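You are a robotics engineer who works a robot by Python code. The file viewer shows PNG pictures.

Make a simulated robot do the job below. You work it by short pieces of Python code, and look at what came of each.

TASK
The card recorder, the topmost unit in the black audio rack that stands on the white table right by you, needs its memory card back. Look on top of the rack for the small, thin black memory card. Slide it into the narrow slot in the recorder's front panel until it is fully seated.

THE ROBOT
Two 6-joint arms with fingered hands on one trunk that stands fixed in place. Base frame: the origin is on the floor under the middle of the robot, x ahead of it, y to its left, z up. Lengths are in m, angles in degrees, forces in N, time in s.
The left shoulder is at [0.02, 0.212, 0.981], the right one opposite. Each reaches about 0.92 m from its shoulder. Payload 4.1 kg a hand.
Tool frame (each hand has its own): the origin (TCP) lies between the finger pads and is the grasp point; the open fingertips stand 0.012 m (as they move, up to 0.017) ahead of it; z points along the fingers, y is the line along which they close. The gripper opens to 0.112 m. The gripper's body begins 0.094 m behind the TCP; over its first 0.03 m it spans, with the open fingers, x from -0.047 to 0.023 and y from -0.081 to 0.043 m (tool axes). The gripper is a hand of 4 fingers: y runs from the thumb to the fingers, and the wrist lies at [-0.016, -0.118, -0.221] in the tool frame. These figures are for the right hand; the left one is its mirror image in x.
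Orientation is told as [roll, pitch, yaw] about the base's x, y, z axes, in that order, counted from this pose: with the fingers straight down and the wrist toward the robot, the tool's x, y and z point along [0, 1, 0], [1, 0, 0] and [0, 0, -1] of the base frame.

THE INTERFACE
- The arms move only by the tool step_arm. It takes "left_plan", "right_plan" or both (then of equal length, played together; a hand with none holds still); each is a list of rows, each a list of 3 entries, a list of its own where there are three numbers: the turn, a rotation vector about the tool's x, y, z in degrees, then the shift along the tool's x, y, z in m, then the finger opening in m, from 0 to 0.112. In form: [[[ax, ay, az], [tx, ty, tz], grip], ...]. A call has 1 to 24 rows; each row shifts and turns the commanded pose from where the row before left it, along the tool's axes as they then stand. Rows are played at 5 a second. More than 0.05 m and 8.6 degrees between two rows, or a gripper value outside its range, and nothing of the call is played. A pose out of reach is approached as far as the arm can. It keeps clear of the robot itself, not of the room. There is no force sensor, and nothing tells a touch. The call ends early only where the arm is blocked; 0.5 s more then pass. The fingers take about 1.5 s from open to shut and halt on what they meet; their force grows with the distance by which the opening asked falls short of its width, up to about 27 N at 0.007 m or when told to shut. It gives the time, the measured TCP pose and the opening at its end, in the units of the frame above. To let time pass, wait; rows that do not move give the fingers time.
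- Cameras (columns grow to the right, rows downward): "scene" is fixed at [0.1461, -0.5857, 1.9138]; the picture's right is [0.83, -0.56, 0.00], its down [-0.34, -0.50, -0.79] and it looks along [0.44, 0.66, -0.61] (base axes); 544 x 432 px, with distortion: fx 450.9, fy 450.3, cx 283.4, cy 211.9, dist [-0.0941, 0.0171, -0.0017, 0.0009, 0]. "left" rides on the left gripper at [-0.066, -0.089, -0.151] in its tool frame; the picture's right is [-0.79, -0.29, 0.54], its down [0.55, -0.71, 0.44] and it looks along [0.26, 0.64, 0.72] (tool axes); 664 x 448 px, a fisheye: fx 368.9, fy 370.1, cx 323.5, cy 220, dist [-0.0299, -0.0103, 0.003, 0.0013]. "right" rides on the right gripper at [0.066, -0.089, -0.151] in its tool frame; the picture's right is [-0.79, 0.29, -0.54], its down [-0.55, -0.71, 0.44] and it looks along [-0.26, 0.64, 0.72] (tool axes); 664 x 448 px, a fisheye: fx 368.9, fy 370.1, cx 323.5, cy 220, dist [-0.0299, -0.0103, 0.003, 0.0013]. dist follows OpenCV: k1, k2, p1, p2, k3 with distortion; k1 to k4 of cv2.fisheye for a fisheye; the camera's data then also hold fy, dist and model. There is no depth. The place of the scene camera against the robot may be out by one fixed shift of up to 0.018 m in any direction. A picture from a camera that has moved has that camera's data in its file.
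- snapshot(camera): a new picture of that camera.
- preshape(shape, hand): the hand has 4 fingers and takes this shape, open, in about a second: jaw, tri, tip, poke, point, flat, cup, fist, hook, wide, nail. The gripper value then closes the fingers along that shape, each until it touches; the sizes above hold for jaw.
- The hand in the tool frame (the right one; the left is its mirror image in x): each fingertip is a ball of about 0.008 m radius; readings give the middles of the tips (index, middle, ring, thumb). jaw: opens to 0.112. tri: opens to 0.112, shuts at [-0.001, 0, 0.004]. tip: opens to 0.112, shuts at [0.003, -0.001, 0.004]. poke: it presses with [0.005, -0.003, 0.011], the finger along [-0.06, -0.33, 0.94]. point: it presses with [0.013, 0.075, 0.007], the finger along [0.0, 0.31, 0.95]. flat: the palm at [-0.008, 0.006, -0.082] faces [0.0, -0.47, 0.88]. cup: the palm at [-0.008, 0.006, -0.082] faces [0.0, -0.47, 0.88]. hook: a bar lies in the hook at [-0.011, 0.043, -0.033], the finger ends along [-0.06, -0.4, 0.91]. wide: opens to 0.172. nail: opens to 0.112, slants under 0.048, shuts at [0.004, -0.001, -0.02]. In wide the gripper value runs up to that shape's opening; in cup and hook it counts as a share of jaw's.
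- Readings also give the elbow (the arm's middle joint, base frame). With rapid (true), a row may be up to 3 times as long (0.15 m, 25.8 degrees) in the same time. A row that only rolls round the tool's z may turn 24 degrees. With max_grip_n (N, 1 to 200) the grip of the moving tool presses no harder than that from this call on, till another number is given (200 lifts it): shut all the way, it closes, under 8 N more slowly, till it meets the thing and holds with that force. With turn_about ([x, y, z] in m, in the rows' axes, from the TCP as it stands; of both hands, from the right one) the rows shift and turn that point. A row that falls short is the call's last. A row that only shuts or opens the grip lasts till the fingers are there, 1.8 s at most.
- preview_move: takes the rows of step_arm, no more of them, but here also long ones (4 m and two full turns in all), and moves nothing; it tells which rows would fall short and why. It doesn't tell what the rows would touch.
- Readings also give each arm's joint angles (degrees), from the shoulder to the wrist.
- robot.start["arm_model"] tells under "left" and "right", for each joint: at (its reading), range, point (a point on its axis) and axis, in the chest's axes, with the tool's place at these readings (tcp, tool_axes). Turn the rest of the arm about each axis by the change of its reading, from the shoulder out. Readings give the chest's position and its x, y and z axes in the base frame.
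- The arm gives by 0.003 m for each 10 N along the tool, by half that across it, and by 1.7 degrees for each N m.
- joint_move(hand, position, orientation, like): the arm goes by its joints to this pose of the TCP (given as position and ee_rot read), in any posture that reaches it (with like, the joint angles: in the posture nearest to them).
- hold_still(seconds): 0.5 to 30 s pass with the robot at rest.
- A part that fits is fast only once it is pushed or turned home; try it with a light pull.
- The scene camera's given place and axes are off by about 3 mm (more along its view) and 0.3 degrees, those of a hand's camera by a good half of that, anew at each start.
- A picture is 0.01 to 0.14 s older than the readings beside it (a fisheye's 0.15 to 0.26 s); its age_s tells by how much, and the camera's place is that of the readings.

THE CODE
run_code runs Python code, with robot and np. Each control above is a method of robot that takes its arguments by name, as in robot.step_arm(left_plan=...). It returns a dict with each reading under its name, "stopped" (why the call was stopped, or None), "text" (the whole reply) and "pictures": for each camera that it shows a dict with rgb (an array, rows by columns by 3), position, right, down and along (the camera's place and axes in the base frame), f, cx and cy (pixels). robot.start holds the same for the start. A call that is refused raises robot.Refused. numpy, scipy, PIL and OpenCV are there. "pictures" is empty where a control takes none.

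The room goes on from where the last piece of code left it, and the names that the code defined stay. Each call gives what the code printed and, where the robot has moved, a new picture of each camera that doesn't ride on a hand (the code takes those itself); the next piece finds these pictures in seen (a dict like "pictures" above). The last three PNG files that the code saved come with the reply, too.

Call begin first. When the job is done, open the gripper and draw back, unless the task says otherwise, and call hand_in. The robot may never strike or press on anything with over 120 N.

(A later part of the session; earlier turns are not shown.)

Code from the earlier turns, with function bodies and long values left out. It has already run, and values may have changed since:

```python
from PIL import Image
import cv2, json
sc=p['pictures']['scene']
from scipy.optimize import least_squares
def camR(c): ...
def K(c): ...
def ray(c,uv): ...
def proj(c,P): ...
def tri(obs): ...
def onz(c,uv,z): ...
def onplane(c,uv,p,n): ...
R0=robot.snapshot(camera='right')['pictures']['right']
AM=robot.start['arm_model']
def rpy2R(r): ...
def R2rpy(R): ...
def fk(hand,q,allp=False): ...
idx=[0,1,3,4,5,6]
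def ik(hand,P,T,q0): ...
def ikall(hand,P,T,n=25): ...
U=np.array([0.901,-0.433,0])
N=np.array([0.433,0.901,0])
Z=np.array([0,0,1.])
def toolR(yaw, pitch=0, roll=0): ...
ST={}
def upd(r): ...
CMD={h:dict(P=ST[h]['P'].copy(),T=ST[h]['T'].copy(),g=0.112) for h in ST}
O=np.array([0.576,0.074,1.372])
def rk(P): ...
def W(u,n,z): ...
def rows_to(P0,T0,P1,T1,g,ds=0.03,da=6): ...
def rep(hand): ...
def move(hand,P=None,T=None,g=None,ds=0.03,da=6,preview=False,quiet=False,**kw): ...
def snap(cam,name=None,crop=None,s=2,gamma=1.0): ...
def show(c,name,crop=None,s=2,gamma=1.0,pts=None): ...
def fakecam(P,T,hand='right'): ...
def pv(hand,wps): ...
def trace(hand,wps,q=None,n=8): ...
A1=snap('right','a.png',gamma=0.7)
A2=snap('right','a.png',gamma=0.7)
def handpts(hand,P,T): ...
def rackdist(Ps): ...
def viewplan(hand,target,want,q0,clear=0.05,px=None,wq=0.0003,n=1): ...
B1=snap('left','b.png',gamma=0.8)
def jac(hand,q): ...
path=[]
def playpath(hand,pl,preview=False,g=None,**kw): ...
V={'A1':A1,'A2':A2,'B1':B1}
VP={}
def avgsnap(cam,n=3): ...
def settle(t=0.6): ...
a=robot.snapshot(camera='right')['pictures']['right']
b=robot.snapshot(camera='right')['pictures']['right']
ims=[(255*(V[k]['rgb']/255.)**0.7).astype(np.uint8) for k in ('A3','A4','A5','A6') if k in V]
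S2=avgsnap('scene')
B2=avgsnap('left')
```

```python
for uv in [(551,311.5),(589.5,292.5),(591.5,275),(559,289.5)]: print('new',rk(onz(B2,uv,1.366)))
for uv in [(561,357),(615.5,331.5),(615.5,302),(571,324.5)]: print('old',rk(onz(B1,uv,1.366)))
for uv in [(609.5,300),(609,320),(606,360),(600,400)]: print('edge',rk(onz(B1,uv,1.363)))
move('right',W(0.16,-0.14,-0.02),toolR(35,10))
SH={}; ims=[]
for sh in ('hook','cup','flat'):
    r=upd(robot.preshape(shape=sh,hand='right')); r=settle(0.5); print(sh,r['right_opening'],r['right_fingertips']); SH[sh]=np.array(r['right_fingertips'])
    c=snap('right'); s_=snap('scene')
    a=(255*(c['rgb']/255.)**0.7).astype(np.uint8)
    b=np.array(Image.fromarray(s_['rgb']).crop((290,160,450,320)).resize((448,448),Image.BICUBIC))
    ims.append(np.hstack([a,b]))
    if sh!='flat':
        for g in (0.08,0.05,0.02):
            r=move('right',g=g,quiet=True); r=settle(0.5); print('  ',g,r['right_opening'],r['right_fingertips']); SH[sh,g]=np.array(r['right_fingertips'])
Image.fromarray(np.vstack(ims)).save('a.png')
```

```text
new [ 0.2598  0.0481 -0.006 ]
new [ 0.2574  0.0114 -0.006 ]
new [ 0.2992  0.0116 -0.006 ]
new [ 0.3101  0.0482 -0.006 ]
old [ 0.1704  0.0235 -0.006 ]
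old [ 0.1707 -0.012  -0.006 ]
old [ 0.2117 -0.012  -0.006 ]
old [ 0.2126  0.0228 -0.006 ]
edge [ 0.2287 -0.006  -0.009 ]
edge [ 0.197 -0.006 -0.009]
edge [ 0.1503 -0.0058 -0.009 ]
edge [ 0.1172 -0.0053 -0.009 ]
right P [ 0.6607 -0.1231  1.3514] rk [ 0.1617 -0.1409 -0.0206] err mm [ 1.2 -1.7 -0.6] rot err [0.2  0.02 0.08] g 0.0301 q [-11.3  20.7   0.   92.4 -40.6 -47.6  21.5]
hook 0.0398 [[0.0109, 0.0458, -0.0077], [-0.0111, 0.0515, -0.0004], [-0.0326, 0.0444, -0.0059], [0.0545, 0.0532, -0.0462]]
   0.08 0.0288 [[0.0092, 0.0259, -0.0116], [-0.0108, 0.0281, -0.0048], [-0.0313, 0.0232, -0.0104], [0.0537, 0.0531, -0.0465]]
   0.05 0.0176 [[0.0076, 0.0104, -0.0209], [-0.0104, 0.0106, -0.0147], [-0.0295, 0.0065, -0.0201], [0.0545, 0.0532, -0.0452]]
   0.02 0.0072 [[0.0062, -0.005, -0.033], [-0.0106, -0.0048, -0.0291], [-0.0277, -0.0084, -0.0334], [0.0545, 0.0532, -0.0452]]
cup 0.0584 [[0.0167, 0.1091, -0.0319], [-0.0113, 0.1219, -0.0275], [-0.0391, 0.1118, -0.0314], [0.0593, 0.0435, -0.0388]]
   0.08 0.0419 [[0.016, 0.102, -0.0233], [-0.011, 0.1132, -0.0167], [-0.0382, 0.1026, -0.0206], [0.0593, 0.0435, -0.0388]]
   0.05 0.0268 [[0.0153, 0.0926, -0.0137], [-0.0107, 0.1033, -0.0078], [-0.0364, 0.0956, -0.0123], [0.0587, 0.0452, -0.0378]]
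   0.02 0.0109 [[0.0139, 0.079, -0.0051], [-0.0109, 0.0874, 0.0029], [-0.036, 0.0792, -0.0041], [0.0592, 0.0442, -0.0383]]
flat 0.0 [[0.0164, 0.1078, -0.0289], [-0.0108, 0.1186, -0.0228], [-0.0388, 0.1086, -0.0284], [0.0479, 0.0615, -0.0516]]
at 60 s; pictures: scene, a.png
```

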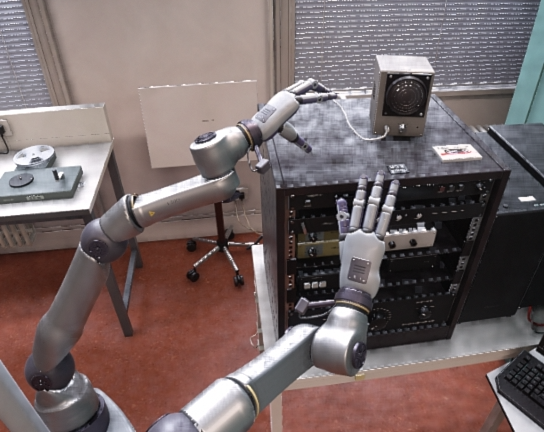

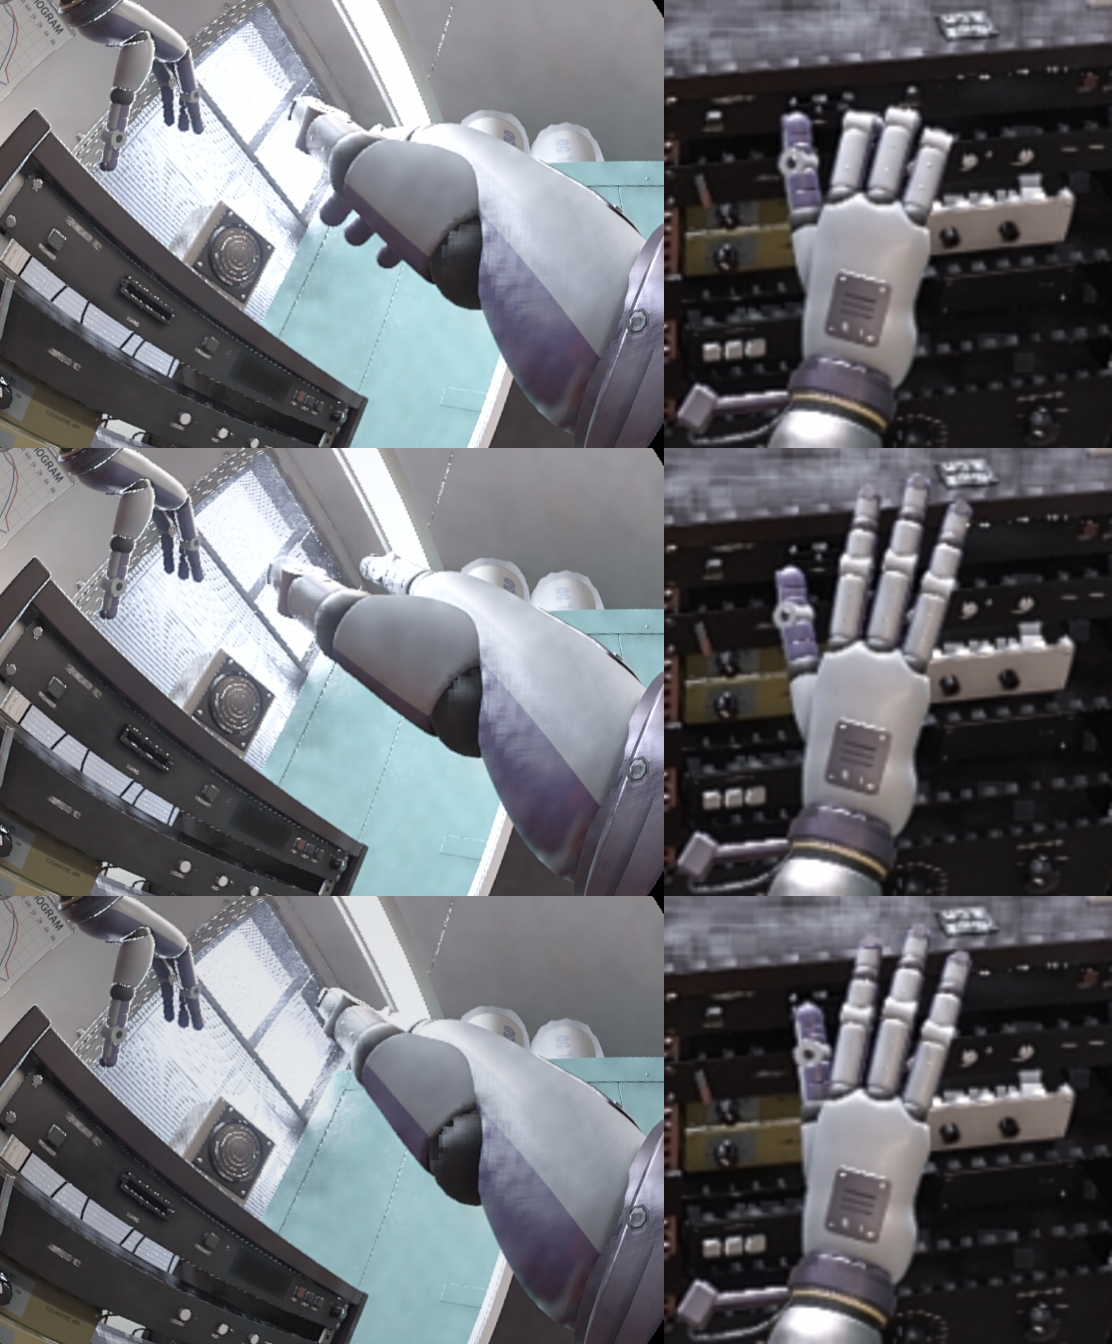

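```python
tipsd={'poke':np.array([0.0059,0.0057,0.0053]),'hookI':SH['hook'][0],'hookM':SH['hook'][1],'point':np.array([0.0124,0.0734,-0.0017]),'cupM.02':SH['cup',0.02][1]}
qB=np.array([-20,55,0,40,-30,-30,20.])
for tgt in (W(0.280,0.030,0.002),W(0.268,0.02,0.002)):
  print('target',rk(tgt))
  for k,t in tipsd.items():
    print(k)
    for pit in (-10,0,10,20,30,40):
        s=''
        for yaw in (5,15,25,35,45):
            T=toolR(yaw,pit); q,e=ik('right',tgt-T@t,T,qB); s+=' %4d:%5.1f/%3d'%(yaw,e*1000,q[3])
        print('  pit',pit,s)
```

```text
target [0.2798 0.03   0.002 ]
poke
  pit -10     5: 19.9/ 12   15: 20.0/ 15   25: 25.9/ 17   35: 36.8/ 18   45: 51.3/ 19
  pit 0     5: 14.0/ 10   15: 12.6/ 14   25: 18.1/ 17   35: 30.4/ 19   45: 47.0/ 21
  pit 10     5: 17.4/  2   15: 16.0/ 12   25: 17.6/ 17   35: 30.7/ 21   45: 48.5/ 22
  pit 20     5: 15.7/ 18   15: 17.5/ 14   25: 24.0/ 21   35: 37.9/ 23   45: 56.0/ 24
  pit 30     5: 29.8/ 23   15: 31.1/ 26   25: 39.2/ 28   35: 52.1/ 26   45: 68.8/ 25
  pit 40     5: 50.4/ 26   15: 53.0/ 29   25: 61.9/ 34   35: 71.6/ 27   45: 85.9/ 26
hookI
  pit -10     5: 25.0/ 13   15: 26.4/ 15   25: 32.7/ 17   35: 43.0/ 18   45: 56.3/ 19
  pit 0     5:  9.6/ 10   15:  9.8/ 14   25: 16.5/ 17   35: 29.2/ 19   45: 45.6/ 20
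  pit 10     5:  4.0/  2   15:  3.0/ 13   25:  7.3/ 18   35: 22.0/ 21   45: 40.9/ 22
  pit 20     5:  6.1/  3   15:  0.0/ 11   25:  6.6/ 22   35: 22.9/ 23   45: 43.0/ 24
  pit 30     5:  4.7/ 24   15:  7.7/ 30   25: 17.7/ 29   35: 32.6/ 26   45: 51.7/ 25
  pit 40     5: 23.1/ 26   15: 27.7/ 27   25: 37.9/ 24   35: 49.2/ 26   45: 66.1/ 25
hookM
  pit -10     5: 20.9/ 12   15: 18.2/ 14   25: 20.8/ 17   35: 28.5/ 18   45: 40.1/ 19
  pit 0     5:  4.7/ 10   15:  0.2/ 14   25:  3.2/ 17   35: 13.5/ 19   45: 28.7/ 21
  pit 10     5:  0.0/ 11   15:  0.0/ 28   25:  0.0/ 33   35:  6.1/ 21   45: 24.0/ 22
  pit 20     5:  1.2/  2   15: 12.7/ 25   25:  0.0/ 34   35:  8.0/ 24   45: 27.0/ 24
  pit 30     5:  0.6/ 24   15:  0.1/ 30   25:  7.6/ 30   35: 19.6/ 26   45: 37.2/ 25
  pit 40     5: 19.9/ 26   15: 20.9/ 26   25: 29.2/ 20   35: 38.0/ 24   45: 53.2/ 25
point
  pit -10     5: 16.5/ 13   15: 18.3/ 15   25: 25.1/ 17   35: 36.2/ 18   45: 50.1/ 19
  pit 0     5:  0.0/ 26   15:  0.0/ 28   25:  3.6/ 18   35: 18.0/ 20   45: 35.9/ 21
  pit 10     5:  0.0/ 34   15:  0.0/ 39   25:  0.0/ 38   35:  7.1/ 21   45: 28.4/ 22
  pit 20     5:  0.0/ 27   15:  1.4/ 30   25:  0.0/ 42   35:  6.0/ 24   45: 28.7/ 24
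  pit 30     5:  6.5/  2   15:  3.6/  2   25:  0.0/ 37   35: 15.1/ 26   45: 36.7/ 25
  pit 40     5:  2.5/ 26   15:  7.8/ 22   25: 18.5/ 20   35: 31.8/ 24   45: 51.1/ 25
cupM.02
  pit -10     5: 14.8/ 13   15: 12.2/ 15   25: 15.1/ 17   35: 23.0/ 18   45: 34.7/ 19
  pit 0     5:  0.0/ 31   15:  0.0/ 38   25:  0.0/ 37   35:  2.0/ 20   45: 18.4/ 21
  pit 10     5:  0.0/ 40   15:  0.0/ 47   25:  0.0/ 49   35:  0.0/ 42   45:  9.5/ 23
  pit 20     5:  0.0/ 35   15:  0.0/ 43   25:  0.0/ 51   35:  0.0/ 47   45:  9.5/ 24
  pit 30     5:  0.0/ 27   15:  4.5/ 46   25:  0.0/ 50   35:  0.0/ 37   45: 18.1/ 25
  pit 40     5:  0.0/ 44   15:  0.0/ 42   25:  4.3/ 18   35: 15.5/ 23   45: 33.5/ 24
target [0.2678 0.02   0.002 ]
poke
  pit -10     5:  6.1/ 12   15:  6.2/ 15   25: 12.6/ 17   35: 24.2/ 19   45: 39.4/ 20
  pit 0     5:  0.0/ 10   15:  0.0/ 21   25:  4.4/ 17   35: 17.8/ 20   45: 35.2/ 21
  pit 10     5:  3.8/  2   15:  4.0/ 14   25:  4.2/ 18   35: 18.5/ 21   45: 37.2/ 22
  pit 20     5: 14.4/  4   15:  3.9/ 17   25: 11.9/ 23   35: 26.8/ 24   45: 45.4/ 24
  pit 30     5: 18.8/ 24   15: 20.9/ 29   25: 29.5/ 30   35: 42.1/ 26   45: 58.9/ 25
  pit 40     5: 40.7/ 26   15: 43.9/ 28   25: 53.4/ 25   35: 62.4/ 26   45: 76.7/ 25
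hookI
  pit -10     5: 11.2/ 13   15: 12.6/ 15   25: 19.3/ 17   35: 30.2/ 18   45: 44.1/ 19
  pit 0     5:  0.0/ 25   15:  0.0/ 28   25:  2.7/ 18   35: 16.4/ 20   45: 33.7/ 21
  pit 10     5:  0.0/ 27   15:  0.0/ 34   25:  0.0/ 33   35:  9.7/ 21   45: 29.5/ 22
  pit 20     5:  0.0/ 17   15:  9.8/ 28   25:  0.0/ 35   35: 11.8/ 24   45: 32.4/ 24
  pit 30     5:  0.0/  8   15:  0.0/ 21   25:  8.2/ 29   35: 22.7/ 26   45: 42.0/ 25
  pit 40     5: 13.7/ 26   15: 18.6/ 24   25: 28.8/ 21   35: 40.1/ 25   45: 57.1/ 25
hookM
  pit -10     5:  7.2/ 12   15:  4.4/ 15   25:  7.5/ 17   35: 15.9/ 18   45: 28.2/ 20
  pit 0     5:  0.0/ 30   15:  0.0/ 38   25:  0.0/ 37   35:  0.9/ 20   45: 17.0/ 21
  pit 10     5:  0.0/ 32   15:  0.0/ 41   25:  0.0/ 44   35:  0.0/ 37   45: 12.9/ 23
  pit 20     5:  0.0/ 22   15:  3.1/ 31   25:  0.0/ 44   35:  0.0/ 35   45: 16.7/ 24
  pit 30     5:  0.0/  2   15:  0.5/  2   25:  0.0/ 39   35: 10.0/ 26   45: 27.8/ 25
  pit 40     5: 10.6/ 26   15: 11.9/ 24   25: 20.1/ 18   35: 29.1/ 23   45: 44.4/ 24
point
  pit -10     5:  2.8/ 13   15:  4.6/ 15   25: 11.9/ 17   35: 23.6/ 19   45: 38.2/ 20
  pit 0     5:  0.0/ 40   15:  0.0/ 42   25:  0.0/ 38   35:  5.4/ 20   45: 24.2/ 21
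  pit 10     5:  0.0/ 45   15:  0.0/ 49   25:  0.0/ 48   35:  0.0/ 36   45: 17.2/ 23
  pit 20     5:  0.0/ 38   15:  0.0/ 43   25:  0.0/ 50   35:  0.0/ 39   45: 18.4/ 24
  pit 30     5:  0.0/ 29   15: 18.6/ 38   25:  0.0/ 49   35:  5.5/ 26   45: 27.2/ 25
  pit 40     5:  0.0/ 45   15:  0.0/ 31   25:  9.6/ 19   35: 23.0/ 23   45: 42.3/ 24
cupM.02
  pit -10     5:  1.2/ 13   15:  0.0/ 23   25:  2.0/ 17   35: 10.5/ 19   45: 22.9/ 20
  pit 0     5:  0.0/ 43   15:  0.0/ 48   25:  0.0/ 48   35:  0.0/ 41   45:  6.9/ 21
  pit 10     5:  0.0/ 49   15:  0.0/ 55   25:  0.0/ 57   35:  0.0/ 52   45:  0.0/ 31
  pit 20     5:  0.0/ 44   15:  0.0/ 51   25:  0.0/ 58   35:  0.0/ 55   45:  0.0/ 29
  pit 30     5:  0.0/ 35   15:  1.5/ 44   25:  0.0/ 55   35:  0.0/ 51   45:  9.0/ 25
  pit 40     5:  0.0/ 54   15:  0.0/ 56   25:  0.0/ 36   35:  6.9/ 22   45: 25.0/ 24
at 60 s; pictures: none, as the robot has not moved
```

```python
r=upd(robot.preshape(shape='hook',hand='right')); CMD['right']['g']=0.112
r=upd(robot.preshape(shape='fist',hand='left')); print(r['left_opening'],r['left_fingertips']); CMD['left']['g']=0.0
def handpts(hand,P,T):
    s=1 if hand=='right' else -1
    if hand=='left':
        loc=[[x,y,z] for x in (0.031,-0.052) for y,z in ((0.045,-0.013),(-0.03,-0.013),(0.045,-0.1),(-0.06,-0.08),(-0.08,-0.125))]+[[0.066,-0.089,-0.151],[-0.016,-0.118,-0.221]]
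    else: loc=[[0.012,0.064,0.004],[-0.034,0.064,0],[0,-0.064,0.002],[0,0,0.01],[0.02,0.07,-0.06],[-0.045,0.07,-0.06],[0.02,0.04,-0.11],[-0.05,0.04,-0.11],[0.02,-0.08,-0.1],[-0.045,-0.08,-0.1],[0.066,-0.089,-0.151],[-0.016,-0.118,-0.221]]
    return P+(np.array(loc)*[s,1,1])@T.T
for want,px in [(W(-0.01,-0.05,0.04),(520,300)),(W(-0.02,-0.06,0.03),(520,280)),(W(0.0,-0.06,0.01),(520,260))]:
    PL,TL,q=viewplan('left',W(0.23,0.0,0.0),want,ST['left']['q'],clear=0.035,px=px,wq=0.0001)
```

```text
0.0 [[-0.0049, -0.0184, -0.043], [0.0111, -0.0238, -0.0461], [0.0269, -0.0251, -0.0451], [-0.0227, 0.0241, -0.022]]
q [ -25.   37.    0.   47. -106.    5.   69.] tcp [0.1465 0.0455 0.081 ] cam [-0.0099 -0.05    0.0402] uv [520. 299.] clear 0.057 z [ 0.8693  0.3219 -0.3742] y [ 0.4399 -0.1621  0.8832]
q [ -26.   35.    0.   51. -115.    6.   64.] tcp [0.1348 0.03   0.0869] cam [-0.0199 -0.06    0.0302] uv [519. 279.] clear 0.057 z [ 0.841   0.4371 -0.3177] y [ 0.4829 -0.3444  0.805 ]
q [ -27.   38.    0.   47. -124.    6.   59.] tcp [0.1507 0.0223 0.0863] cam [ 0.0001 -0.06    0.0104] uv [518. 259.] clear 0.048 z [ 0.8154  0.5395 -0.2084] y [ 0.507  -0.4937  0.7062]
at 63 s; pictures: scene
```

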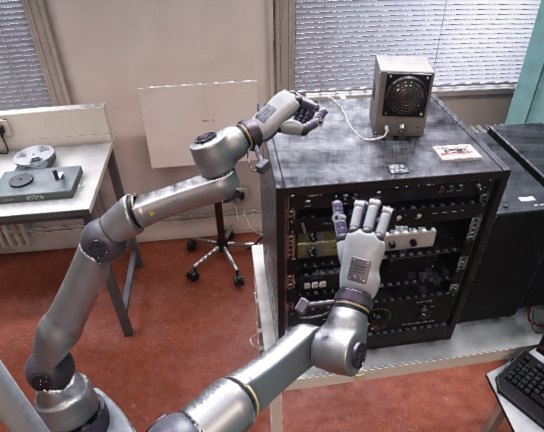

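```python
def viewplan(hand,target,want,q0,clear=0.05,px=None,wq=0.0003,q5min=18,wpx=0.0003):
    rg=np.array(AM[hand]['range'])[idx]; rg=rg+[8,-8]; rg[2,0]=40
    if q0[5]>0: rg[4,0]=q5min
    else: rg[4,1]=-q5min
    def f(x):
        q=np.zeros(7);q[idx]=x; P,T,pts=fk(hand,q,True); c=fakecam(P,T,hand)
        uv=proj(c,target)
        d=rackdist(handpts(hand,P,T)); d2=rackdist(np.array([pts[3],pts[4],pts[5],(pts[4]+pts[5])/2]))
        return np.r_[c['position']-want,(uv-px)*wpx,5*np.maximum(0,clear-d),5*np.maximum(0,clear+0.06-d2),wq*(x-np.array(q0)[idx])]
    r=least_squares(f,np.clip(np.array(q0,float)[idx],rg[:,0]+.1,rg[:,1]-.1),bounds=(rg[:,0],rg[:,1]),x_scale=50)
    q=np.zeros(7);q[idx]=r.x; P,T=fk(hand,q); c=fakecam(P,T,hand)
    print('q',np.round(q),'tcp',rk(P),'cam',rk(c['position']),'uv',np.round(proj(c,target)),'clear',round(rackdist(handpts(hand,P,T)).min(),3),'z',rk(O+T[:,2]),'y',rk(O+T[:,1]))
    return P,T,q
PL,TL,q=viewplan('left',W(0.23,0.0,0.0),W(-0.02,-0.065,0.03),ST['left']['q'],clear=0.035,px=(510,290),wq=0.0001)
trace('left',[(PL,TL)],n=4)
if rk(PL)[2]>0.06:
    move('left',PL,TL); settle()
    move('right',W(0.2,-0.085,-0.02),toolR(27,15)); settle()
    H1={k:avgsnap(k,2) for k in ('left','right','scene')}; H1['st']=dict(ST['right'])
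    tp=ST['right']['P']+ST['right']['tips']@ST['right']['T'].T
    show(H1['left'],'a.png',(400,150,664,448),4,0.7,proj(H1['left'],tp))
    show(H1['right'],'b.png',(230,50,560,350),4,0.7,proj(H1['right'],tp))
    show(H1['scene'],'c.png',(320,160,440,290),8,0.7,proj(H1['scene'],tp))
```

```text
q [ -23.   30.    0.   64. -139.   18.  117.] tcp [0.1243 0.0531 0.0517] cam [-0.0196 -0.0657  0.0309] uv [511. 285.] clear 0.037 z [ 0.8627  0.301  -0.4057] y [0.386  0.1247 0.914 ]
[ -27.   32.    0.   55. -109.   23.   87.] 0.0
[ -25.   31.    0.   59. -119.   21.   97.] 0.0
[ -24.   30.    0.   62. -128.   20.  107.] 0.0
[ -23.   30.    0.   64. -139.   18.  117.] 0.0
-
at 63 s; pictures: none, as the robot has not moved
```

```python
PL=PL+0.012*Z-0.04*U
trace('left',[(PL,TL)],n=3)
move('left',PL,TL); settle()
move('right',W(0.2,-0.085,-0.02),toolR(27,15)); settle()
H1={k:avgsnap(k,2) for k in ('left','right','scene')}; H1['st']=dict(ST['right'])
tp=ST['right']['P']+ST['right']['tips']@ST['right']['T'].T
show(H1['left'],'a.png',(400,150,664,448),4,0.7,proj(H1['left'],tp))
show(H1['right'],'b.png',(230,50,560,350),4,0.7,proj(H1['right'],tp))
show(H1['scene'],'c.png',(320,160,440,290),8,0.7,proj(H1['scene'],tp))
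```

```text
[ -26.   29.    0.   60. -114.   23.   92.] 0.0
[ -25.   26.    0.   67. -127.   21.  106.] 0.0
[ -23.   23.    0.   72. -140.   19.  119.] 0.0
-
left P [0.6738 0.0833 1.4367] rk [0.0841 0.0507 0.0647] err mm [-1.2 -2.1  1. ] rot err [ 0.12 -0.56  0.3 ] g 0.0 q [ -23.4   22.9    0.    72.1 -141.    19.9  119.4]
right P [ 0.7203 -0.0913  1.3509] rk [ 0.2016 -0.0865 -0.0211] err mm [ 0.9 -2.1 -1.1] rot err [ 0.28  0.14 -0.04] g 0.04 q [-18.2  28.5   0.   77.3 -27.9 -31.    9.6]
at 66 s; pictures: scene, a.png, b.png, c.png
```

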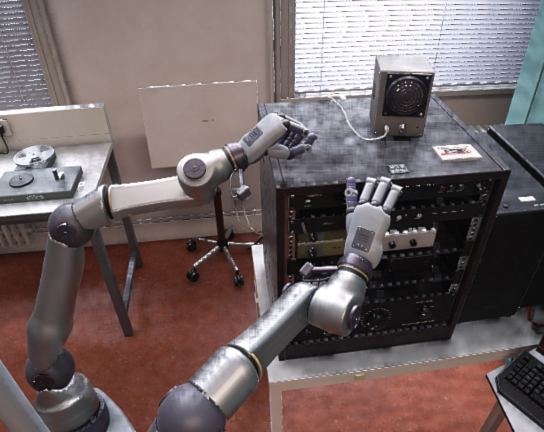

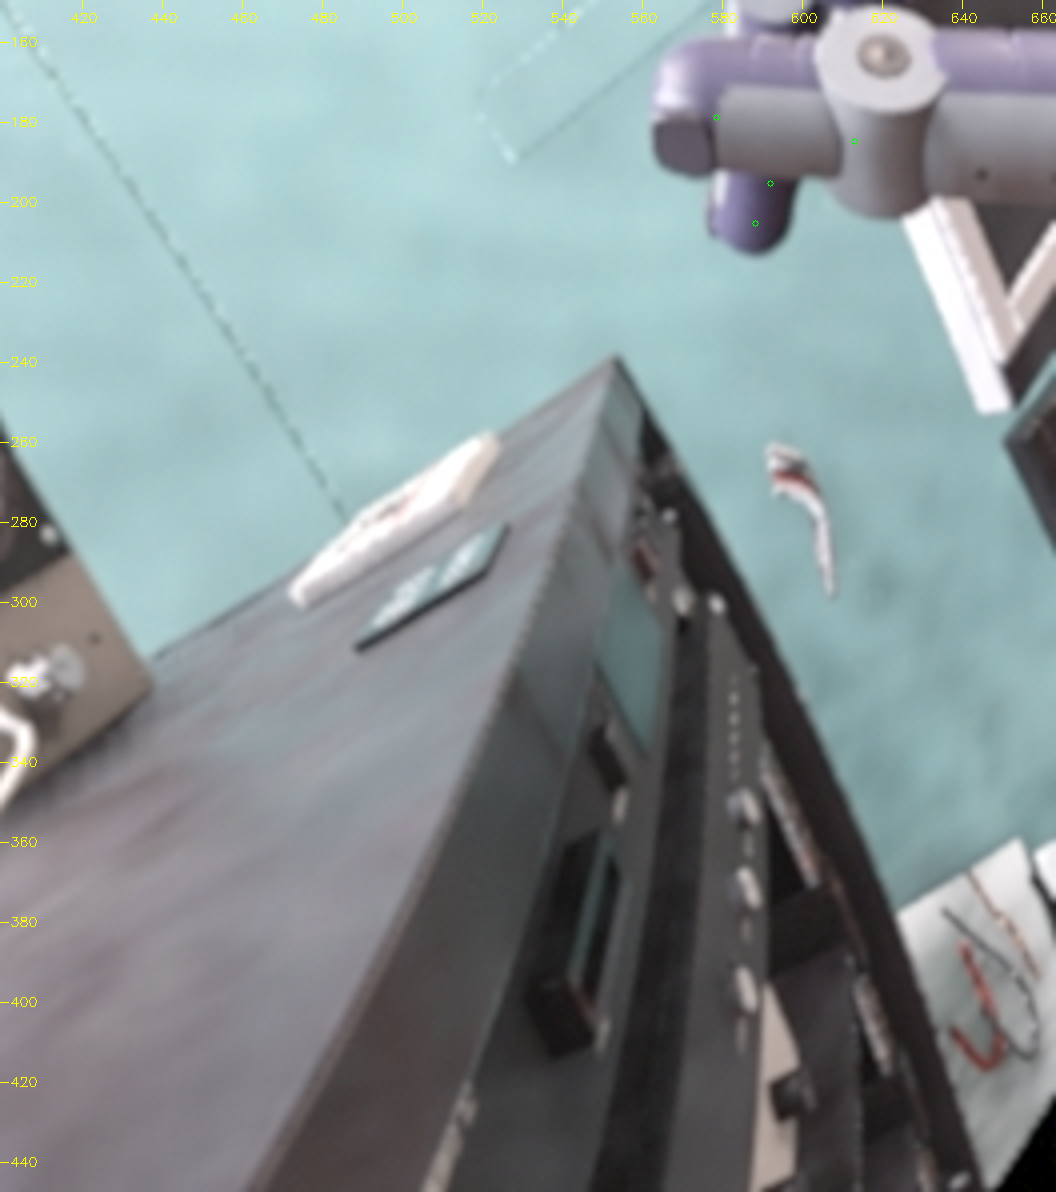

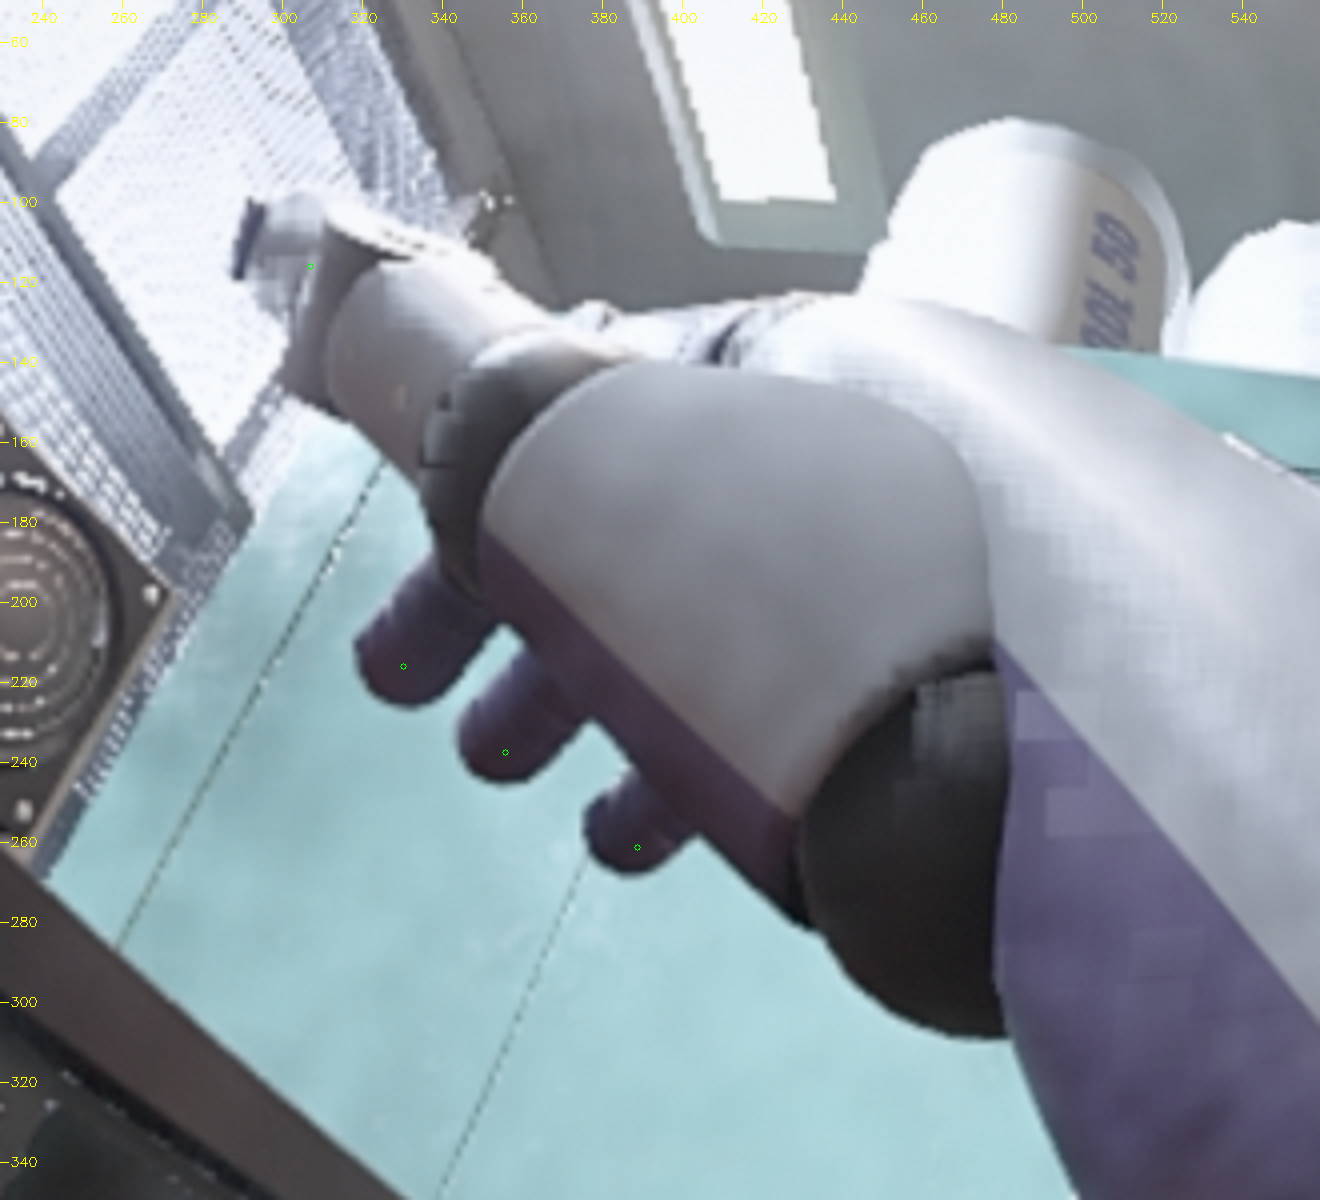

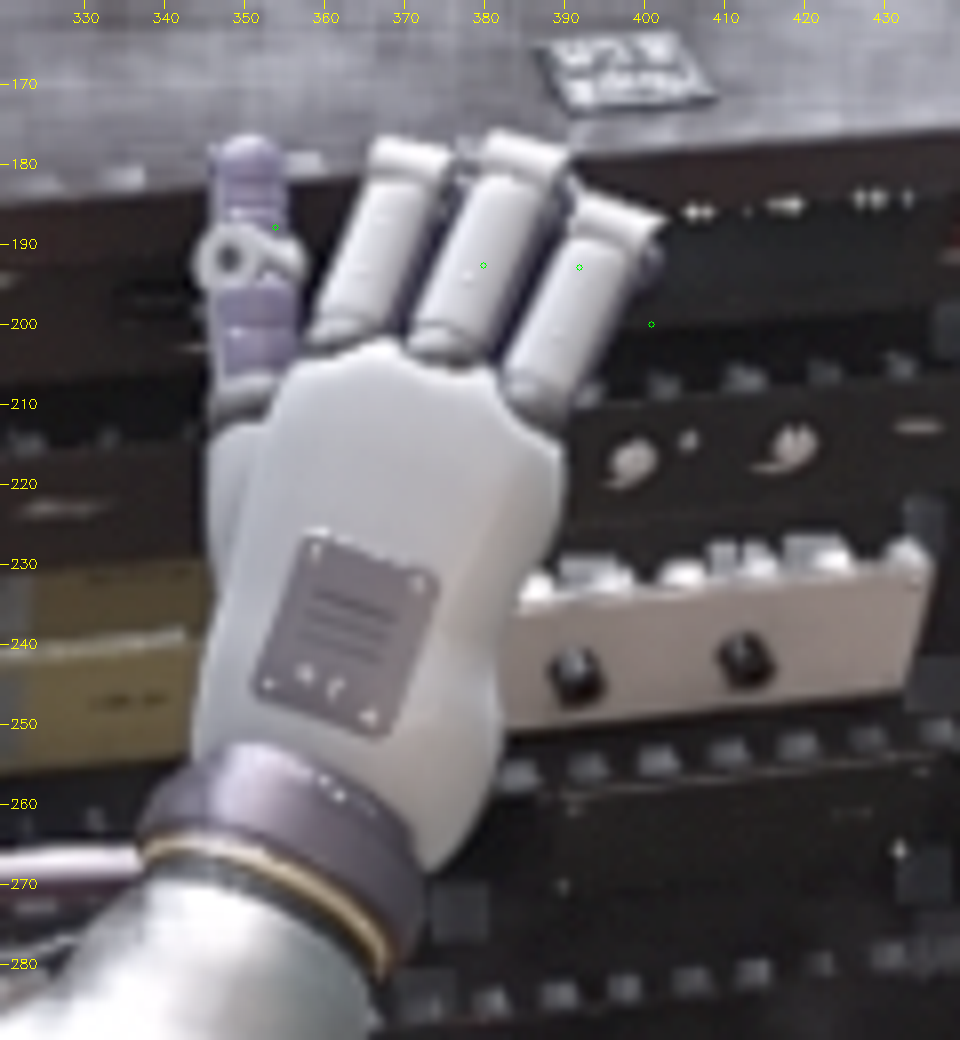

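```python
st=H1['st']; tp=st['P']+st['tips']@st['T'].T
obs=[(np.array([0.5752,0.0691,1.3633]),(277,189)),(tp[3],(350.5,181)),(W(0.280,0.030,-0.006),(397.5,168.5)),(np.array([0.5094,0.0301,0.753]),(269,382)),(np.array([0.7981,-0.0254,1.2483]),(398.5,217)),(np.array([0.8446,-0.0472,1.2486]),(418.5,214.5))]
def scf(c,d): c=dict(c); c['position']=np.array(sc['position'])+d; return c
rr=least_squares(lambda d:np.concatenate([proj(scf(sc,d),p)-uv for p,uv in obs]+[d*50]),np.zeros(3)); SD=rr.x; print(SD,rr.fun)
Sx=scf(H1['scene'],SD)
loc=lambda P:(P-st['P'])@st['T']
ipj,e=tri([(Sx,(351,192)),(H1['right'],(324,135)),(H1['left'],(620,181))]); print('IP',loc(ipj),e)
mcp,e=tri([(Sx,(351,210)),(H1['right'],(362,165))]); print('MCP',loc(mcp),e)
print('tip',st['tips'])
o,d=ray(H1['right'],(478,260))
for s in (0.08,0.09,0.1,0.11): print('base',s,loc(o+s*d),s*48/369,proj(Sx,o+s*d))
print('mcp radius',np.linalg.norm(mcp-o)*35/369)
```

```text
[ 0.0166  0.0282 -0.0402] [  3.1531  -1.7778   8.6687  -0.9542   8.7415  -1.5739   0.1237   3.0338 -12.5235   1.07   -11.0063   1.3165   0.831    1.4114  -2.0085]
IP [ 0.0536  0.0329 -0.062 ] [[3.8, 1.0], [-9.7, -16.3], [2.9, 2.7]]
MCP [ 0.0419  0.0045 -0.0821] [[3.1, 2.2], [-12.3, -17.7]]
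tip [[ 0.0113  0.0458 -0.0068]
 [-0.0111  0.0501  0.0001]
 [-0.0331  0.0435 -0.0067]
 [ 0.0551  0.0537 -0.0455]]
base 0.08 [ 0.0159 -0.0375 -0.1117] 0.01040650406504065 [357.4829 242.9205]
base 0.09 [ 0.0098 -0.0312 -0.1069] 0.011707317073170732 [362.2827 239.9628]
base 0.1 [ 0.0037 -0.025  -0.1021] 0.013008130081300815 [367.0894 236.9984]
base 0.11 [-0.0025 -0.0187 -0.0973] 0.014308943089430894 [371.9023 234.0277]
mcp radius 0.011084645743549958
at 66 s; pictures: none, as the robot has not moved
```

```python
obs[4]=(obs[4][0],(378,219.3)); obs[5]=(obs[5][0],(398.5,217))
rr=least_squares(lambda d:np.concatenate([proj(scf(sc,d),p)-uv for p,uv in obs]+[d*50]),np.zeros(3)); SD=rr.x; print(SD,rr.fun)
Sx=scf(H1['scene'],SD)
ipj,e=tri([(Sx,(351,192)),(H1['right'],(324,135)),(H1['left'],(620,181))]); print('IP',loc(ipj),e)
mcp,e=tri([(Sx,(351,210)),(H1['right'],(362,165))]); print('MCP',loc(mcp),e)
t_,e=tri([(Sx,(350.5,181)),(H1['right'],(305,113)),(H1['left'],(575,174))]); print('tip',loc(t_),e)
for s in (0.07,0.08,0.09): print('base',s,loc(o+s*d),s*48/369,proj(Sx,o+s*d))
print(proj(H1['left'],tp))
```

```text
[ 0.0066 -0.0017 -0.0148] [-0.7191  0.0775  0.9344  1.3661  0.2431  0.9364 -2.401  -1.6717  0.5823 -0.7194  0.8821 -0.592   0.3319 -0.0871 -0.7376]
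IP [ 0.047   0.0366 -0.0568] [[0.7, 1.3], [-0.8, -3.8], [-2.9, 0.1]]
MCP [ 0.0346  0.0102 -0.0758] [[0.7, 0.5], [-2.6, -3.8]]
tip [ 0.0568  0.0559 -0.0461] [[0.3, 0.1], [1.4, -2.1], [-0.3, 2.2]]
base 0.07 [ 0.0221 -0.0438 -0.1165] 0.00910569105691057 [344.9621 245.21  ]
base 0.08 [ 0.0159 -0.0375 -0.1117] 0.01040650406504065 [349.5258 242.3975]
base 0.09 [ 0.0098 -0.0312 -0.1069] 0.011707317073170732 [354.0965 239.5786]
[[588.3228 205.4697]
 [592.1733 195.4926]
 [613.019  184.7801]
 [578.574  178.8588]]
at 66 s; pictures: none, as the robot has not moved
```

```python
tt=[]
for i in range(6): tt.append(settle(0.5)['right_fingertips'])
HK=np.mean(tt,0); print(HK,np.std(tt,0).max())
th=np.array([[0.055,0.054,-0.046],[0.049,0.034,-0.06],[0.038,0.008,-0.079],[0.014,-0.036,-0.11]]); thr=[0.009,0.012,0.013,0.014]
THP=np.concatenate([th[i]+np.outer(np.linspace(0,1,5),th[i+1]-th[i]) for i in range(3)]); THR=np.concatenate([np.linspace(thr[i],thr[i+1],5) for i in range(3)])
def sd(Ps):
    r=rk(Ps); a=-0.006-r[...,1]; b=r[...,2]+0.009
    return np.where((a>0)&(b>0),np.hypot(a,b),np.maximum(a,b))
def evalhook(mid,yaw,pit,roll=None,tips=HK):
    if roll is None:
        roll=least_squares(lambda x:[(toolR(yaw,pit,x[0])@(tips[0]-tips[1]))[2]*100],[0.]).x[0]
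    T=toolR(yaw,pit,roll); P=mid-T@tips[1]
    q,e=ik('right',P,T,qB); tp=rk(P+tips@T.T)
    cl=sd(P+THP@T.T)-THR; cam=sd(P+T@np.array([0.066,-0.089,-0.151]))
    print(yaw,pit,'roll %.1f'%roll,'q',np.round(q),'e %.1f'%(e*1000),'I',tp[0],'R',tp[2],'thumbclr %.4f @%d'%(cl.min(),cl.argmin()),'cam %.3f'%cam)
    return P,T
for yaw in (20,25,28,31):
    for pit in (15,20,25,30):
        evalhook(W(0.286,0.018,0.002),yaw,pit)
```

```text
[[ 0.0113  0.0458 -0.0068]
 [-0.0111  0.0501  0.0001]
 [-0.0331  0.0435 -0.0067]
 [ 0.0551  0.0537 -0.0455]] 6.938893903907228e-18
20 15 roll 6.2 q [-24.  56.   0.  27.  15.  -8. -29.] e 0.0 I [0.2646 0.0288 0.002 ] R [ 0.2947 -0.0031 -0.0049] thumbclr -0.0129 @9 cam 0.040
20 20 roll 4.5 q [-24.  55.   0.  26.   9.  -2. -24.] e 7.3 I [0.2645 0.0286 0.002 ] R [ 0.2947 -0.0036 -0.0035] thumbclr -0.0100 @9 cam 0.049
20 25 roll 2.8 q [-25.  61.   0.  12. -17.  13.   0.] e 0.0 I [0.2643 0.0283 0.002 ] R [ 0.2947 -0.0039 -0.0021] thumbclr -0.0038 @9 cam 0.056
20 30 roll 0.8 q [-19.  52.   0.  37. -96.  -2.  78.] e 3.5 I [0.2642 0.028  0.002 ] R [ 0.2949 -0.004  -0.0006] thumbclr 0.0025 @9 cam 0.064
25 15 roll 6.2 q [-22.  55.   0.  35. -19. -14.   6.] e 0.0 I [0.2637 0.0269 0.002 ] R [ 0.2965 -0.0023 -0.0049] thumbclr -0.0099 @8 cam 0.057
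25 20 roll 4.5 q [-22.  54.   0.  35. -32.  -8.  18.] e 0.0 I [0.2636 0.0267 0.002 ] R [ 0.2965 -0.0027 -0.0035] thumbclr -0.0048 @8 cam 0.065
25 25 roll 2.8 q [-19.  53.   0.  36. -68.  -7.  52.] e 0.0 I [0.2635 0.0264 0.002 ] R [ 0.2966 -0.003  -0.0021] thumbclr 0.0007 @8 cam 0.073
25 30 roll 0.8 q [ -14.   54.    0.   30. -118.  -12.  101.] e 7.0 I [0.2634 0.0261 0.002 ] R [ 0.2968 -0.0031 -0.0006] thumbclr 0.0062 @8 cam 0.080
28 15 roll 6.2 q [-20.  55.   0.  36. -33. -17.  21.] e 0.0 I [0.2633 0.0257 0.002 ] R [ 0.2976 -0.0017 -0.0049] thumbclr -0.0057 @7 cam 0.066
28 20 roll 4.5 q [-19.  54.   0.  36. -50. -12.  37.] e 0.0 I [0.2632 0.0255 0.002 ] R [ 0.2976 -0.0021 -0.0035] thumbclr -0.0017 @8 cam 0.075
28 25 roll 2.8 q [ -15.   57.    0.   27. -101.  -14.   87.] e 0.2 I [0.2631 0.0252 0.002 ] R [ 0.2977 -0.0024 -0.0021] thumbclr 0.0031 @8 cam 0.083
28 30 roll 0.8 q [ -13.   55.    0.   28. -117.  -16.  100.] e 9.9 I [0.263  0.0249 0.002 ] R [ 0.2979 -0.0025 -0.0006] thumbclr 0.0083 @8 cam 0.090
31 15 roll 6.2 q [-18.  56.   0.  36. -45. -19.  35.] e 0.0 I [0.2629 0.0245 0.002 ] R [ 0.2986 -0.0011 -0.0049] thumbclr -0.0037 @7 cam 0.076
31 20 roll 4.5 q [-17.  56.   0.  34. -67. -16.  55.] e 0.0 I [0.2628 0.0243 0.002 ] R [ 0.2986 -0.0015 -0.0035] thumbclr 0.0008 @7 cam 0.084
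31 25 roll 2.8 q [ -14.   58.    0.   26. -101.  -18.   87.] e 4.1 I [0.2628 0.024  0.002 ] R [ 0.2987 -0.0018 -0.0021] thumbclr 0.0055 @7 cam 0.092
31 30 roll 0.8 q [ -13.   56.    0.   27. -114.  -20.   98.] e 13.5 I [0.2627 0.0237 0.002 ] R [ 0.299  -0.0018 -0.0006] thumbclr 0.0102 @7 cam 0.100
at 69 s; pictures: scene
```

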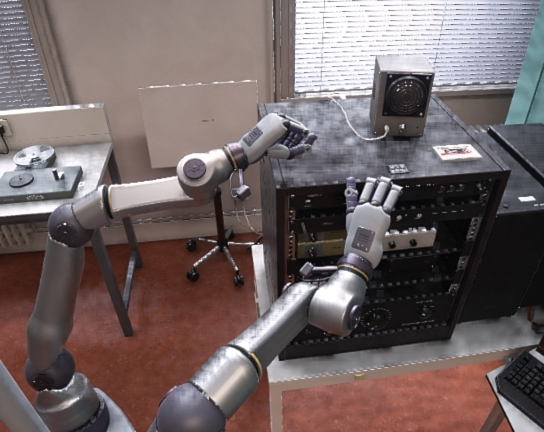

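```python
st=H1['st']
T0=rpy2R(robot.start['right_ee_rot']);P0=np.array(robot.start['right_position'])
for nm,uv,x in [('tip',(326,198),0.012),('disc',(354,173),0.021),('mid',(385,167),0.012),('mcp',(420,160),0.01)]:
    print(nm,(onplane(R0,uv,P0+T0[:,0]*x,T0[:,0])-P0)@T0)
move('right',W(0.19,-0.11,-0.03),toolR(30,18))
r=upd(robot.preshape(shape='tri',hand='right')); move('right',g=0.112,quiet=True); r=settle(1.0); TR=np.array(r['right_fingertips']); print(TR,r['right_opening'])
def evaltri(mid,yaw,pit,roll=0,tips=TR):
    T=toolR(yaw,pit,roll); P=mid-T@tips[1]
    q,e=ik('right',P,T,[-18,50,0,45,-55,-18,40]); tp=rk(P+tips@T.T)
    print(yaw,pit,'q',np.round(q),'e %.1f'%(e*1000),'det %.4f'%np.linalg.det(jac('right',q)),'I',tp[0],'thumb',tp[3],'cam %.3f'%sd(P+T@np.array([0.066,-0.089,-0.151])))
    return P,T
for yaw in (25,29,33,36):
    for pit in (15,20,23,26):
        evaltri(W(0.286,0.020,0.002),yaw,pit)
```

```text
tip [0.012  0.0715 0.0087]
disc [ 0.021   0.0452 -0.043 ]
mid [ 0.012   0.0484 -0.0549]
mcp [ 0.01    0.0347 -0.0788]
right P [ 0.7009 -0.1116  1.3408] rk [ 0.1929 -0.1131 -0.0312] err mm [ 1.3 -4.2 -1.2] rot err [ 0.1  -0.06 -0.01] g 0.04 q [-14.6  24.6   0.   83.3 -37.9 -32.7  18.9]
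[[ 0.0122  0.0627  0.0037]
 [-0.0111  0.0647  0.0033]
 [-0.0264 -0.0212 -0.0457]
 [ 0.     -0.064   0.0019]] 0.1101
25 15 q [-20.  52.   0.  44. -29. -22.  11.] e 0.0 det -0.0123 I [ 0.2677  0.0346 -0.    ] thumb [ 0.2553  0.0002 -0.122 ] cam 0.071
25 20 q [-20.  50.   0.  44. -35. -15.  17.] e 0.0 det -0.0092 I [ 0.2676  0.0345 -0.    ] thumb [ 0.2485 -0.008  -0.1185] cam 0.078
25 23 q [-20.  50.   0.  44. -43. -12.  25.] e 0.0 det -0.0075 I [0.2675 0.0344 0.    ] thumb [ 0.2445 -0.0129 -0.1159] cam 0.081
25 26 q [-20.  49.   0.  44. -56.  -9.  38.] e 0.0 det -0.0060 I [0.2675 0.0343 0.    ] thumb [ 0.2407 -0.0176 -0.1131] cam 0.084
29 15 q [-17.  53.   0.  43. -43. -24.  26.] e 0.0 det -0.0124 I [ 0.2667  0.0333 -0.    ] thumb [ 0.2567 -0.0019 -0.122 ] cam 0.083
29 20 q [-17.  52.   0.  43. -53. -19.  36.] e 0.0 det -0.0099 I [ 0.2666  0.0332 -0.    ] thumb [ 0.2505 -0.0106 -0.1185] cam 0.091
29 23 q [-17.  51.   0.  43. -64. -17.  46.] e 0.0 det -0.0081 I [0.2666 0.0331 0.    ] thumb [ 0.2469 -0.0157 -0.1159] cam 0.094
29 26 q [-15.  51.   0.  40. -81. -16.  63.] e 0.0 det -0.0056 I [0.2665 0.033  0.    ] thumb [ 0.2434 -0.0206 -0.1131] cam 0.097
33 15 q [-15.  56.   0.  38. -58. -27.  42.] e 0.0 det -0.0100 I [ 0.2658  0.032  -0.    ] thumb [ 0.2583 -0.0038 -0.122 ] cam 0.095
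33 20 q [-14.  55.   0.  37. -71. -24.  55.] e 0.0 det -0.0074 I [ 0.2657  0.0318 -0.    ] thumb [ 0.2528 -0.013  -0.1185] cam 0.103
33 23 q [-13.  55.   0.  34. -85. -23.  69.] e 0.0 det -0.0043 I [0.2657 0.0317 0.    ] thumb [ 0.2495 -0.0183 -0.1159] cam 0.106
33 26 q [ -11.   57.    0.   26. -104.  -24.   89.] e 2.0 det -0.0000 I [0.2656 0.0317 0.    ] thumb [ 0.2463 -0.0235 -0.1131] cam 0.110
36 15 q [-12.  61.   0.  28. -72. -29.  59.] e 0.0 det -0.0031 I [ 0.2652  0.0309 -0.    ] thumb [ 0.2596 -0.0052 -0.122 ] cam 0.104
36 20 q [-11.  60.   0.  25. -88. -28.  75.] e 1.6 det -0.0000 I [ 0.2651  0.0308 -0.    ] thumb [ 0.2545 -0.0146 -0.1185] cam 0.111
36 23 q [-11.  59.   0.  25. -95. -27.  81.] e 4.0 det -0.0000 I [0.2651 0.0307 0.    ] thumb [ 0.2516 -0.0201 -0.1159] cam 0.115
36 26 q [ -10.   58.    0.   26. -102.  -27.   88.] e 7.3 det -0.0000 I [0.265  0.0306 0.    ] thumb [ 0.2487 -0.0255 -0.1131] cam 0.119
at 72 s; pictures: scene
```

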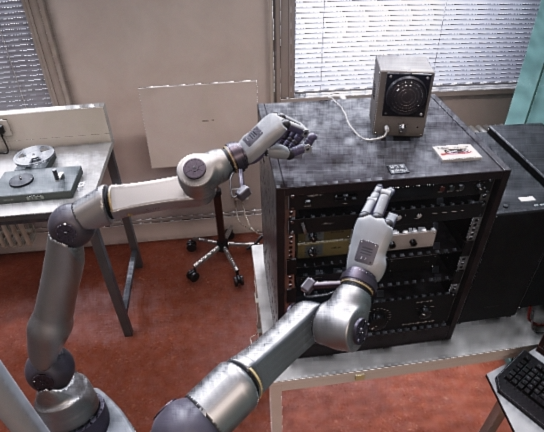

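```python
rep('right')
Pb=CMD['right']['P'].copy()
for d in [(0,0,0),(0,0,0.002),(0,0,0),(0,0,-0.002),(0,0,0),(0.002,0,0),(0,0,0),(0,0.002,0),(0,0,0),(0.03,0,0),(0,0,0),(0,0,0.03),(0,0,0)]:
    move('right',Pb+d[0]*U+d[1]*N+d[2]*Z,quiet=True); a=ST['right']['P']-CMD['right']['P']; settle(0.5); b=ST['right']['P']-CMD['right']['P']
    print(d,np.round(rk(O+a)*1000,1),np.round(rk(O+b)*1000,1),ST['right']['tips'][:2].ravel())
```

```text
right P [ 0.7007 -0.1117  1.3407] rk [ 0.1928 -0.1133 -0.0313] err mm [ 1.1 -4.3 -1.3] rot err [ 0.29 -0.07  0.27] g 0.1101 q [-14.6  24.6   0.   83.4 -38.  -32.6  19. ]
(0, 0, 0) [ 2.9 -3.4 -1.3] [ 2.9 -3.4 -1.3] [ 0.0122  0.0627  0.0037 -0.0111  0.0647  0.0033]
(0, 0, 0.002) [ 1.7 -1.3 -2. ] [ 1.8 -1.4 -2.1] [ 0.0122  0.0627  0.0037 -0.0111  0.0647  0.0033]
(0, 0, 0) [ 2.  -1.1 -2.3] [ 2.1 -1.1 -2.4] [ 0.0122  0.0627  0.0037 -0.0111  0.0647  0.0033]
(0, 0, -0.002) [ 1.3  0.  -1.9] [ 1.3  0.  -1.7] [ 0.0122  0.0627  0.0037 -0.0111  0.0647  0.0033]
(0, 0, 0) [ 1.7 -1.6 -1.7] [ 1.6 -1.7 -1.7] [ 0.0122  0.0627  0.0037 -0.0111  0.0647  0.0033]
(0.002, 0, 0) [ 0.9 -0.9 -1.3] [ 0.8 -0.9 -1.1] [ 0.0122  0.0627  0.0037 -0.0111  0.0647  0.0033]
(0, 0, 0) [ 0.3 -1.9 -0.6] [ 0.4 -1.8 -0.9] [ 0.0122  0.0627  0.0037 -0.0111  0.0647  0.0033]
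(0, 0.002, 0) [ 1.8 -0.8 -0.3] [ 1.8 -0.7 -0.4] [ 0.0122  0.0627  0.0037 -0.0111  0.0647  0.0033]
(0, 0, 0) [ 1.2 -0.6  0.3] [ 1.4 -0.5  0.2] [ 0.0122  0.0627  0.0037 -0.0111  0.0647  0.0033]
(0.03, 0, 0) [1.6 1.7 0.7] [1.2 2.  1. ] [ 0.0122  0.0627  0.0037 -0.0111  0.0647  0.0033]
(0, 0, 0) [3.8 1.8 0.7] [4.2 1.7 0.6] [ 0.0122  0.0627  0.0037 -0.0111  0.0647  0.0033]
(0, 0, 0.03) [-0.1 -0.5  2.2] [ 0.2 -0.4  0.6] [ 0.0122  0.0627  0.0037 -0.0111  0.0647  0.0033]
(0, 0, 0) [ 3.1  0.7 -0.1] [3.1 0.5 0.1] [ 0.0122  0.0627  0.0037 -0.0111  0.0647  0.0033]
at 85 s; pictures: scene
```

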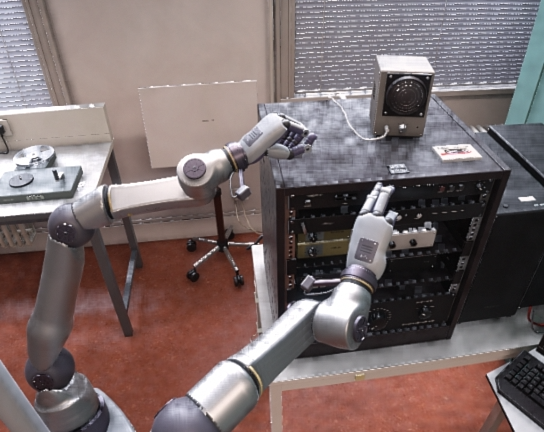

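```python
def gray(c): return cv2.cvtColor(c['rgb'],cv2.COLOR_RGB2GRAY).astype(np.float32)
def shift(c0,c1,uv0,uv1,h=22):
    a=cv2.GaussianBlur(gray(c0)**0.6,(0,0),1.2); b=cv2.GaussianBlur(gray(c1)**0.6,(0,0),1.2)
    t=cv2.getRectSubPix(a,(2*h,2*h),tuple(map(float,uv0)))
    Wm=np.array([[1,0,uv1[0]-h+.5],[0,1,uv1[1]-h+.5]],np.float32)
    cc,Wm=cv2.findTransformECC(t,b,Wm,cv2.MOTION_TRANSLATION,(3,60,1e-5),None,1)
    return Wm[:,2]+h-.5,cc
feat=[W(0.156,0.002,-0.051),W(0.0715,0.0023,-0.0584),W(0.2432,0.0067,-0.1237)]
c0=avgsnap('right',2); f0=fakecam(CMD['right']['P'],CMD['right']['T']); q0=ST['right']['q']
for d in [(0,0,0.002),(0,0,0),(0,0,-0.002),(0,0,0),(0.002,0,0),(0,0,0),(0.02,0,0),(0,0,0),(0,0,0.02),(0,0,0)]:
    move('right',Pb+d[0]*U+d[1]*N+d[2]*Z,quiet=True); settle(0.5); c1=avgsnap('right',2); f1=fakecam(CMD['right']['P'],CMD['right']['T'])
    s=''
    for F_ in feat[:2]:
        u0=proj(c0,F_); m,cc=shift(c0,c1,u0,proj(c1,F_))
        s+=' | seen-read %s seen-cmd %s'%(np.round(m-proj(c1,F_),1),np.round(m-u0-(proj(f1,F_)-proj(f0,F_)),1))
    print(d,np.round(rk(O+ST['right']['P']-CMD['right']['P'])*1000,1),s)
```

```text
(0, 0, 0.002) [ 2.3  0.8 -0.2]  | seen-read [-3.2  1.3] seen-cmd [-0.9  0.1] | seen-read [-2.6  2.2] seen-cmd [-0.1  0.7]
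(0, 0, 0) [ 1.9 -0.8 -0.3]  | seen-read [-1.1  0.8] seen-cmd [2.4 3. ] | seen-read [-2.8 -0.9] seen-cmd [1.  1.7]
(0, 0, -0.002) [ 2.1  0.9 -0.2]  | seen-read [1.5 2.1] seen-cmd [3.1 2.8] | seen-read [-0.6  1. ] seen-cmd [0.9 1.5]
(0, 0, 0) [ 1.5 -0.6 -1.8]  | seen-read [-0.7  2.7] seen-cmd [3.2 2.1] | seen-read [-2.4  1.9] seen-cmd [1.9 1.3]
(0.002, 0, 0) [ 0.7  1.1 -0.8]  | seen-read [-1.4  2.1] seen-cmd [3.4 2. ] | seen-read [-2.2  1.7] seen-cmd [3.3 2.1]
(0, 0, 0) [-0.2 -0.1 -1.9]  | seen-read [-3.4  1.2] seen-cmd [2.7 1.9] | seen-read [-3.1  1.8] seen-cmd [3.1 2.7]
(0.02, 0, 0) [-0.4  1.8 -2. ]  | seen-read [0.3 0.8] seen-cmd [5.5 2.1] | seen-read [-0.5  0.7] seen-cmd [4.4 1.9]
(0, 0, 0) [ 1.1  1.6 -0.6]  | seen-read [1.7 2.6] seen-cmd [5.9 4.5] | seen-read [-0.5  1.2] seen-cmd [2.9 2.8]
Traceback (most recent call last):
  File "code35", line 15, in <module>
    u0=proj(c0,F_); m,cc=shift(c0,c1,u0,proj(c1,F_))
                         ~~~~~^^^^^^^^^^^^^^^^^^^^^^
  File "code35", line 7, in shift
    cc,Wm=cv2.findTransformECC(t,b,Wm,cv2.MOTION_TRANSLATION,(3,60,1e-5),None,1)
          ~~~~~~~~~~~~~~~~~~~~^^^^^^^^^^^^^^^^^^^^^^^^^^^^^^^^^^^^^^^^^^^^^^^^^^
cv2.error: OpenCV(4.12.0) /io/opencv/modules/video/src/ecc.cpp:589: error: (-7:Iterations do not converge) The algorithm stopped before its convergence. The correlation is going to be minimized. Images may be uncorrelated or non-overlapped in function 'findTransformECC'
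at 95 s; pictures: scene
```

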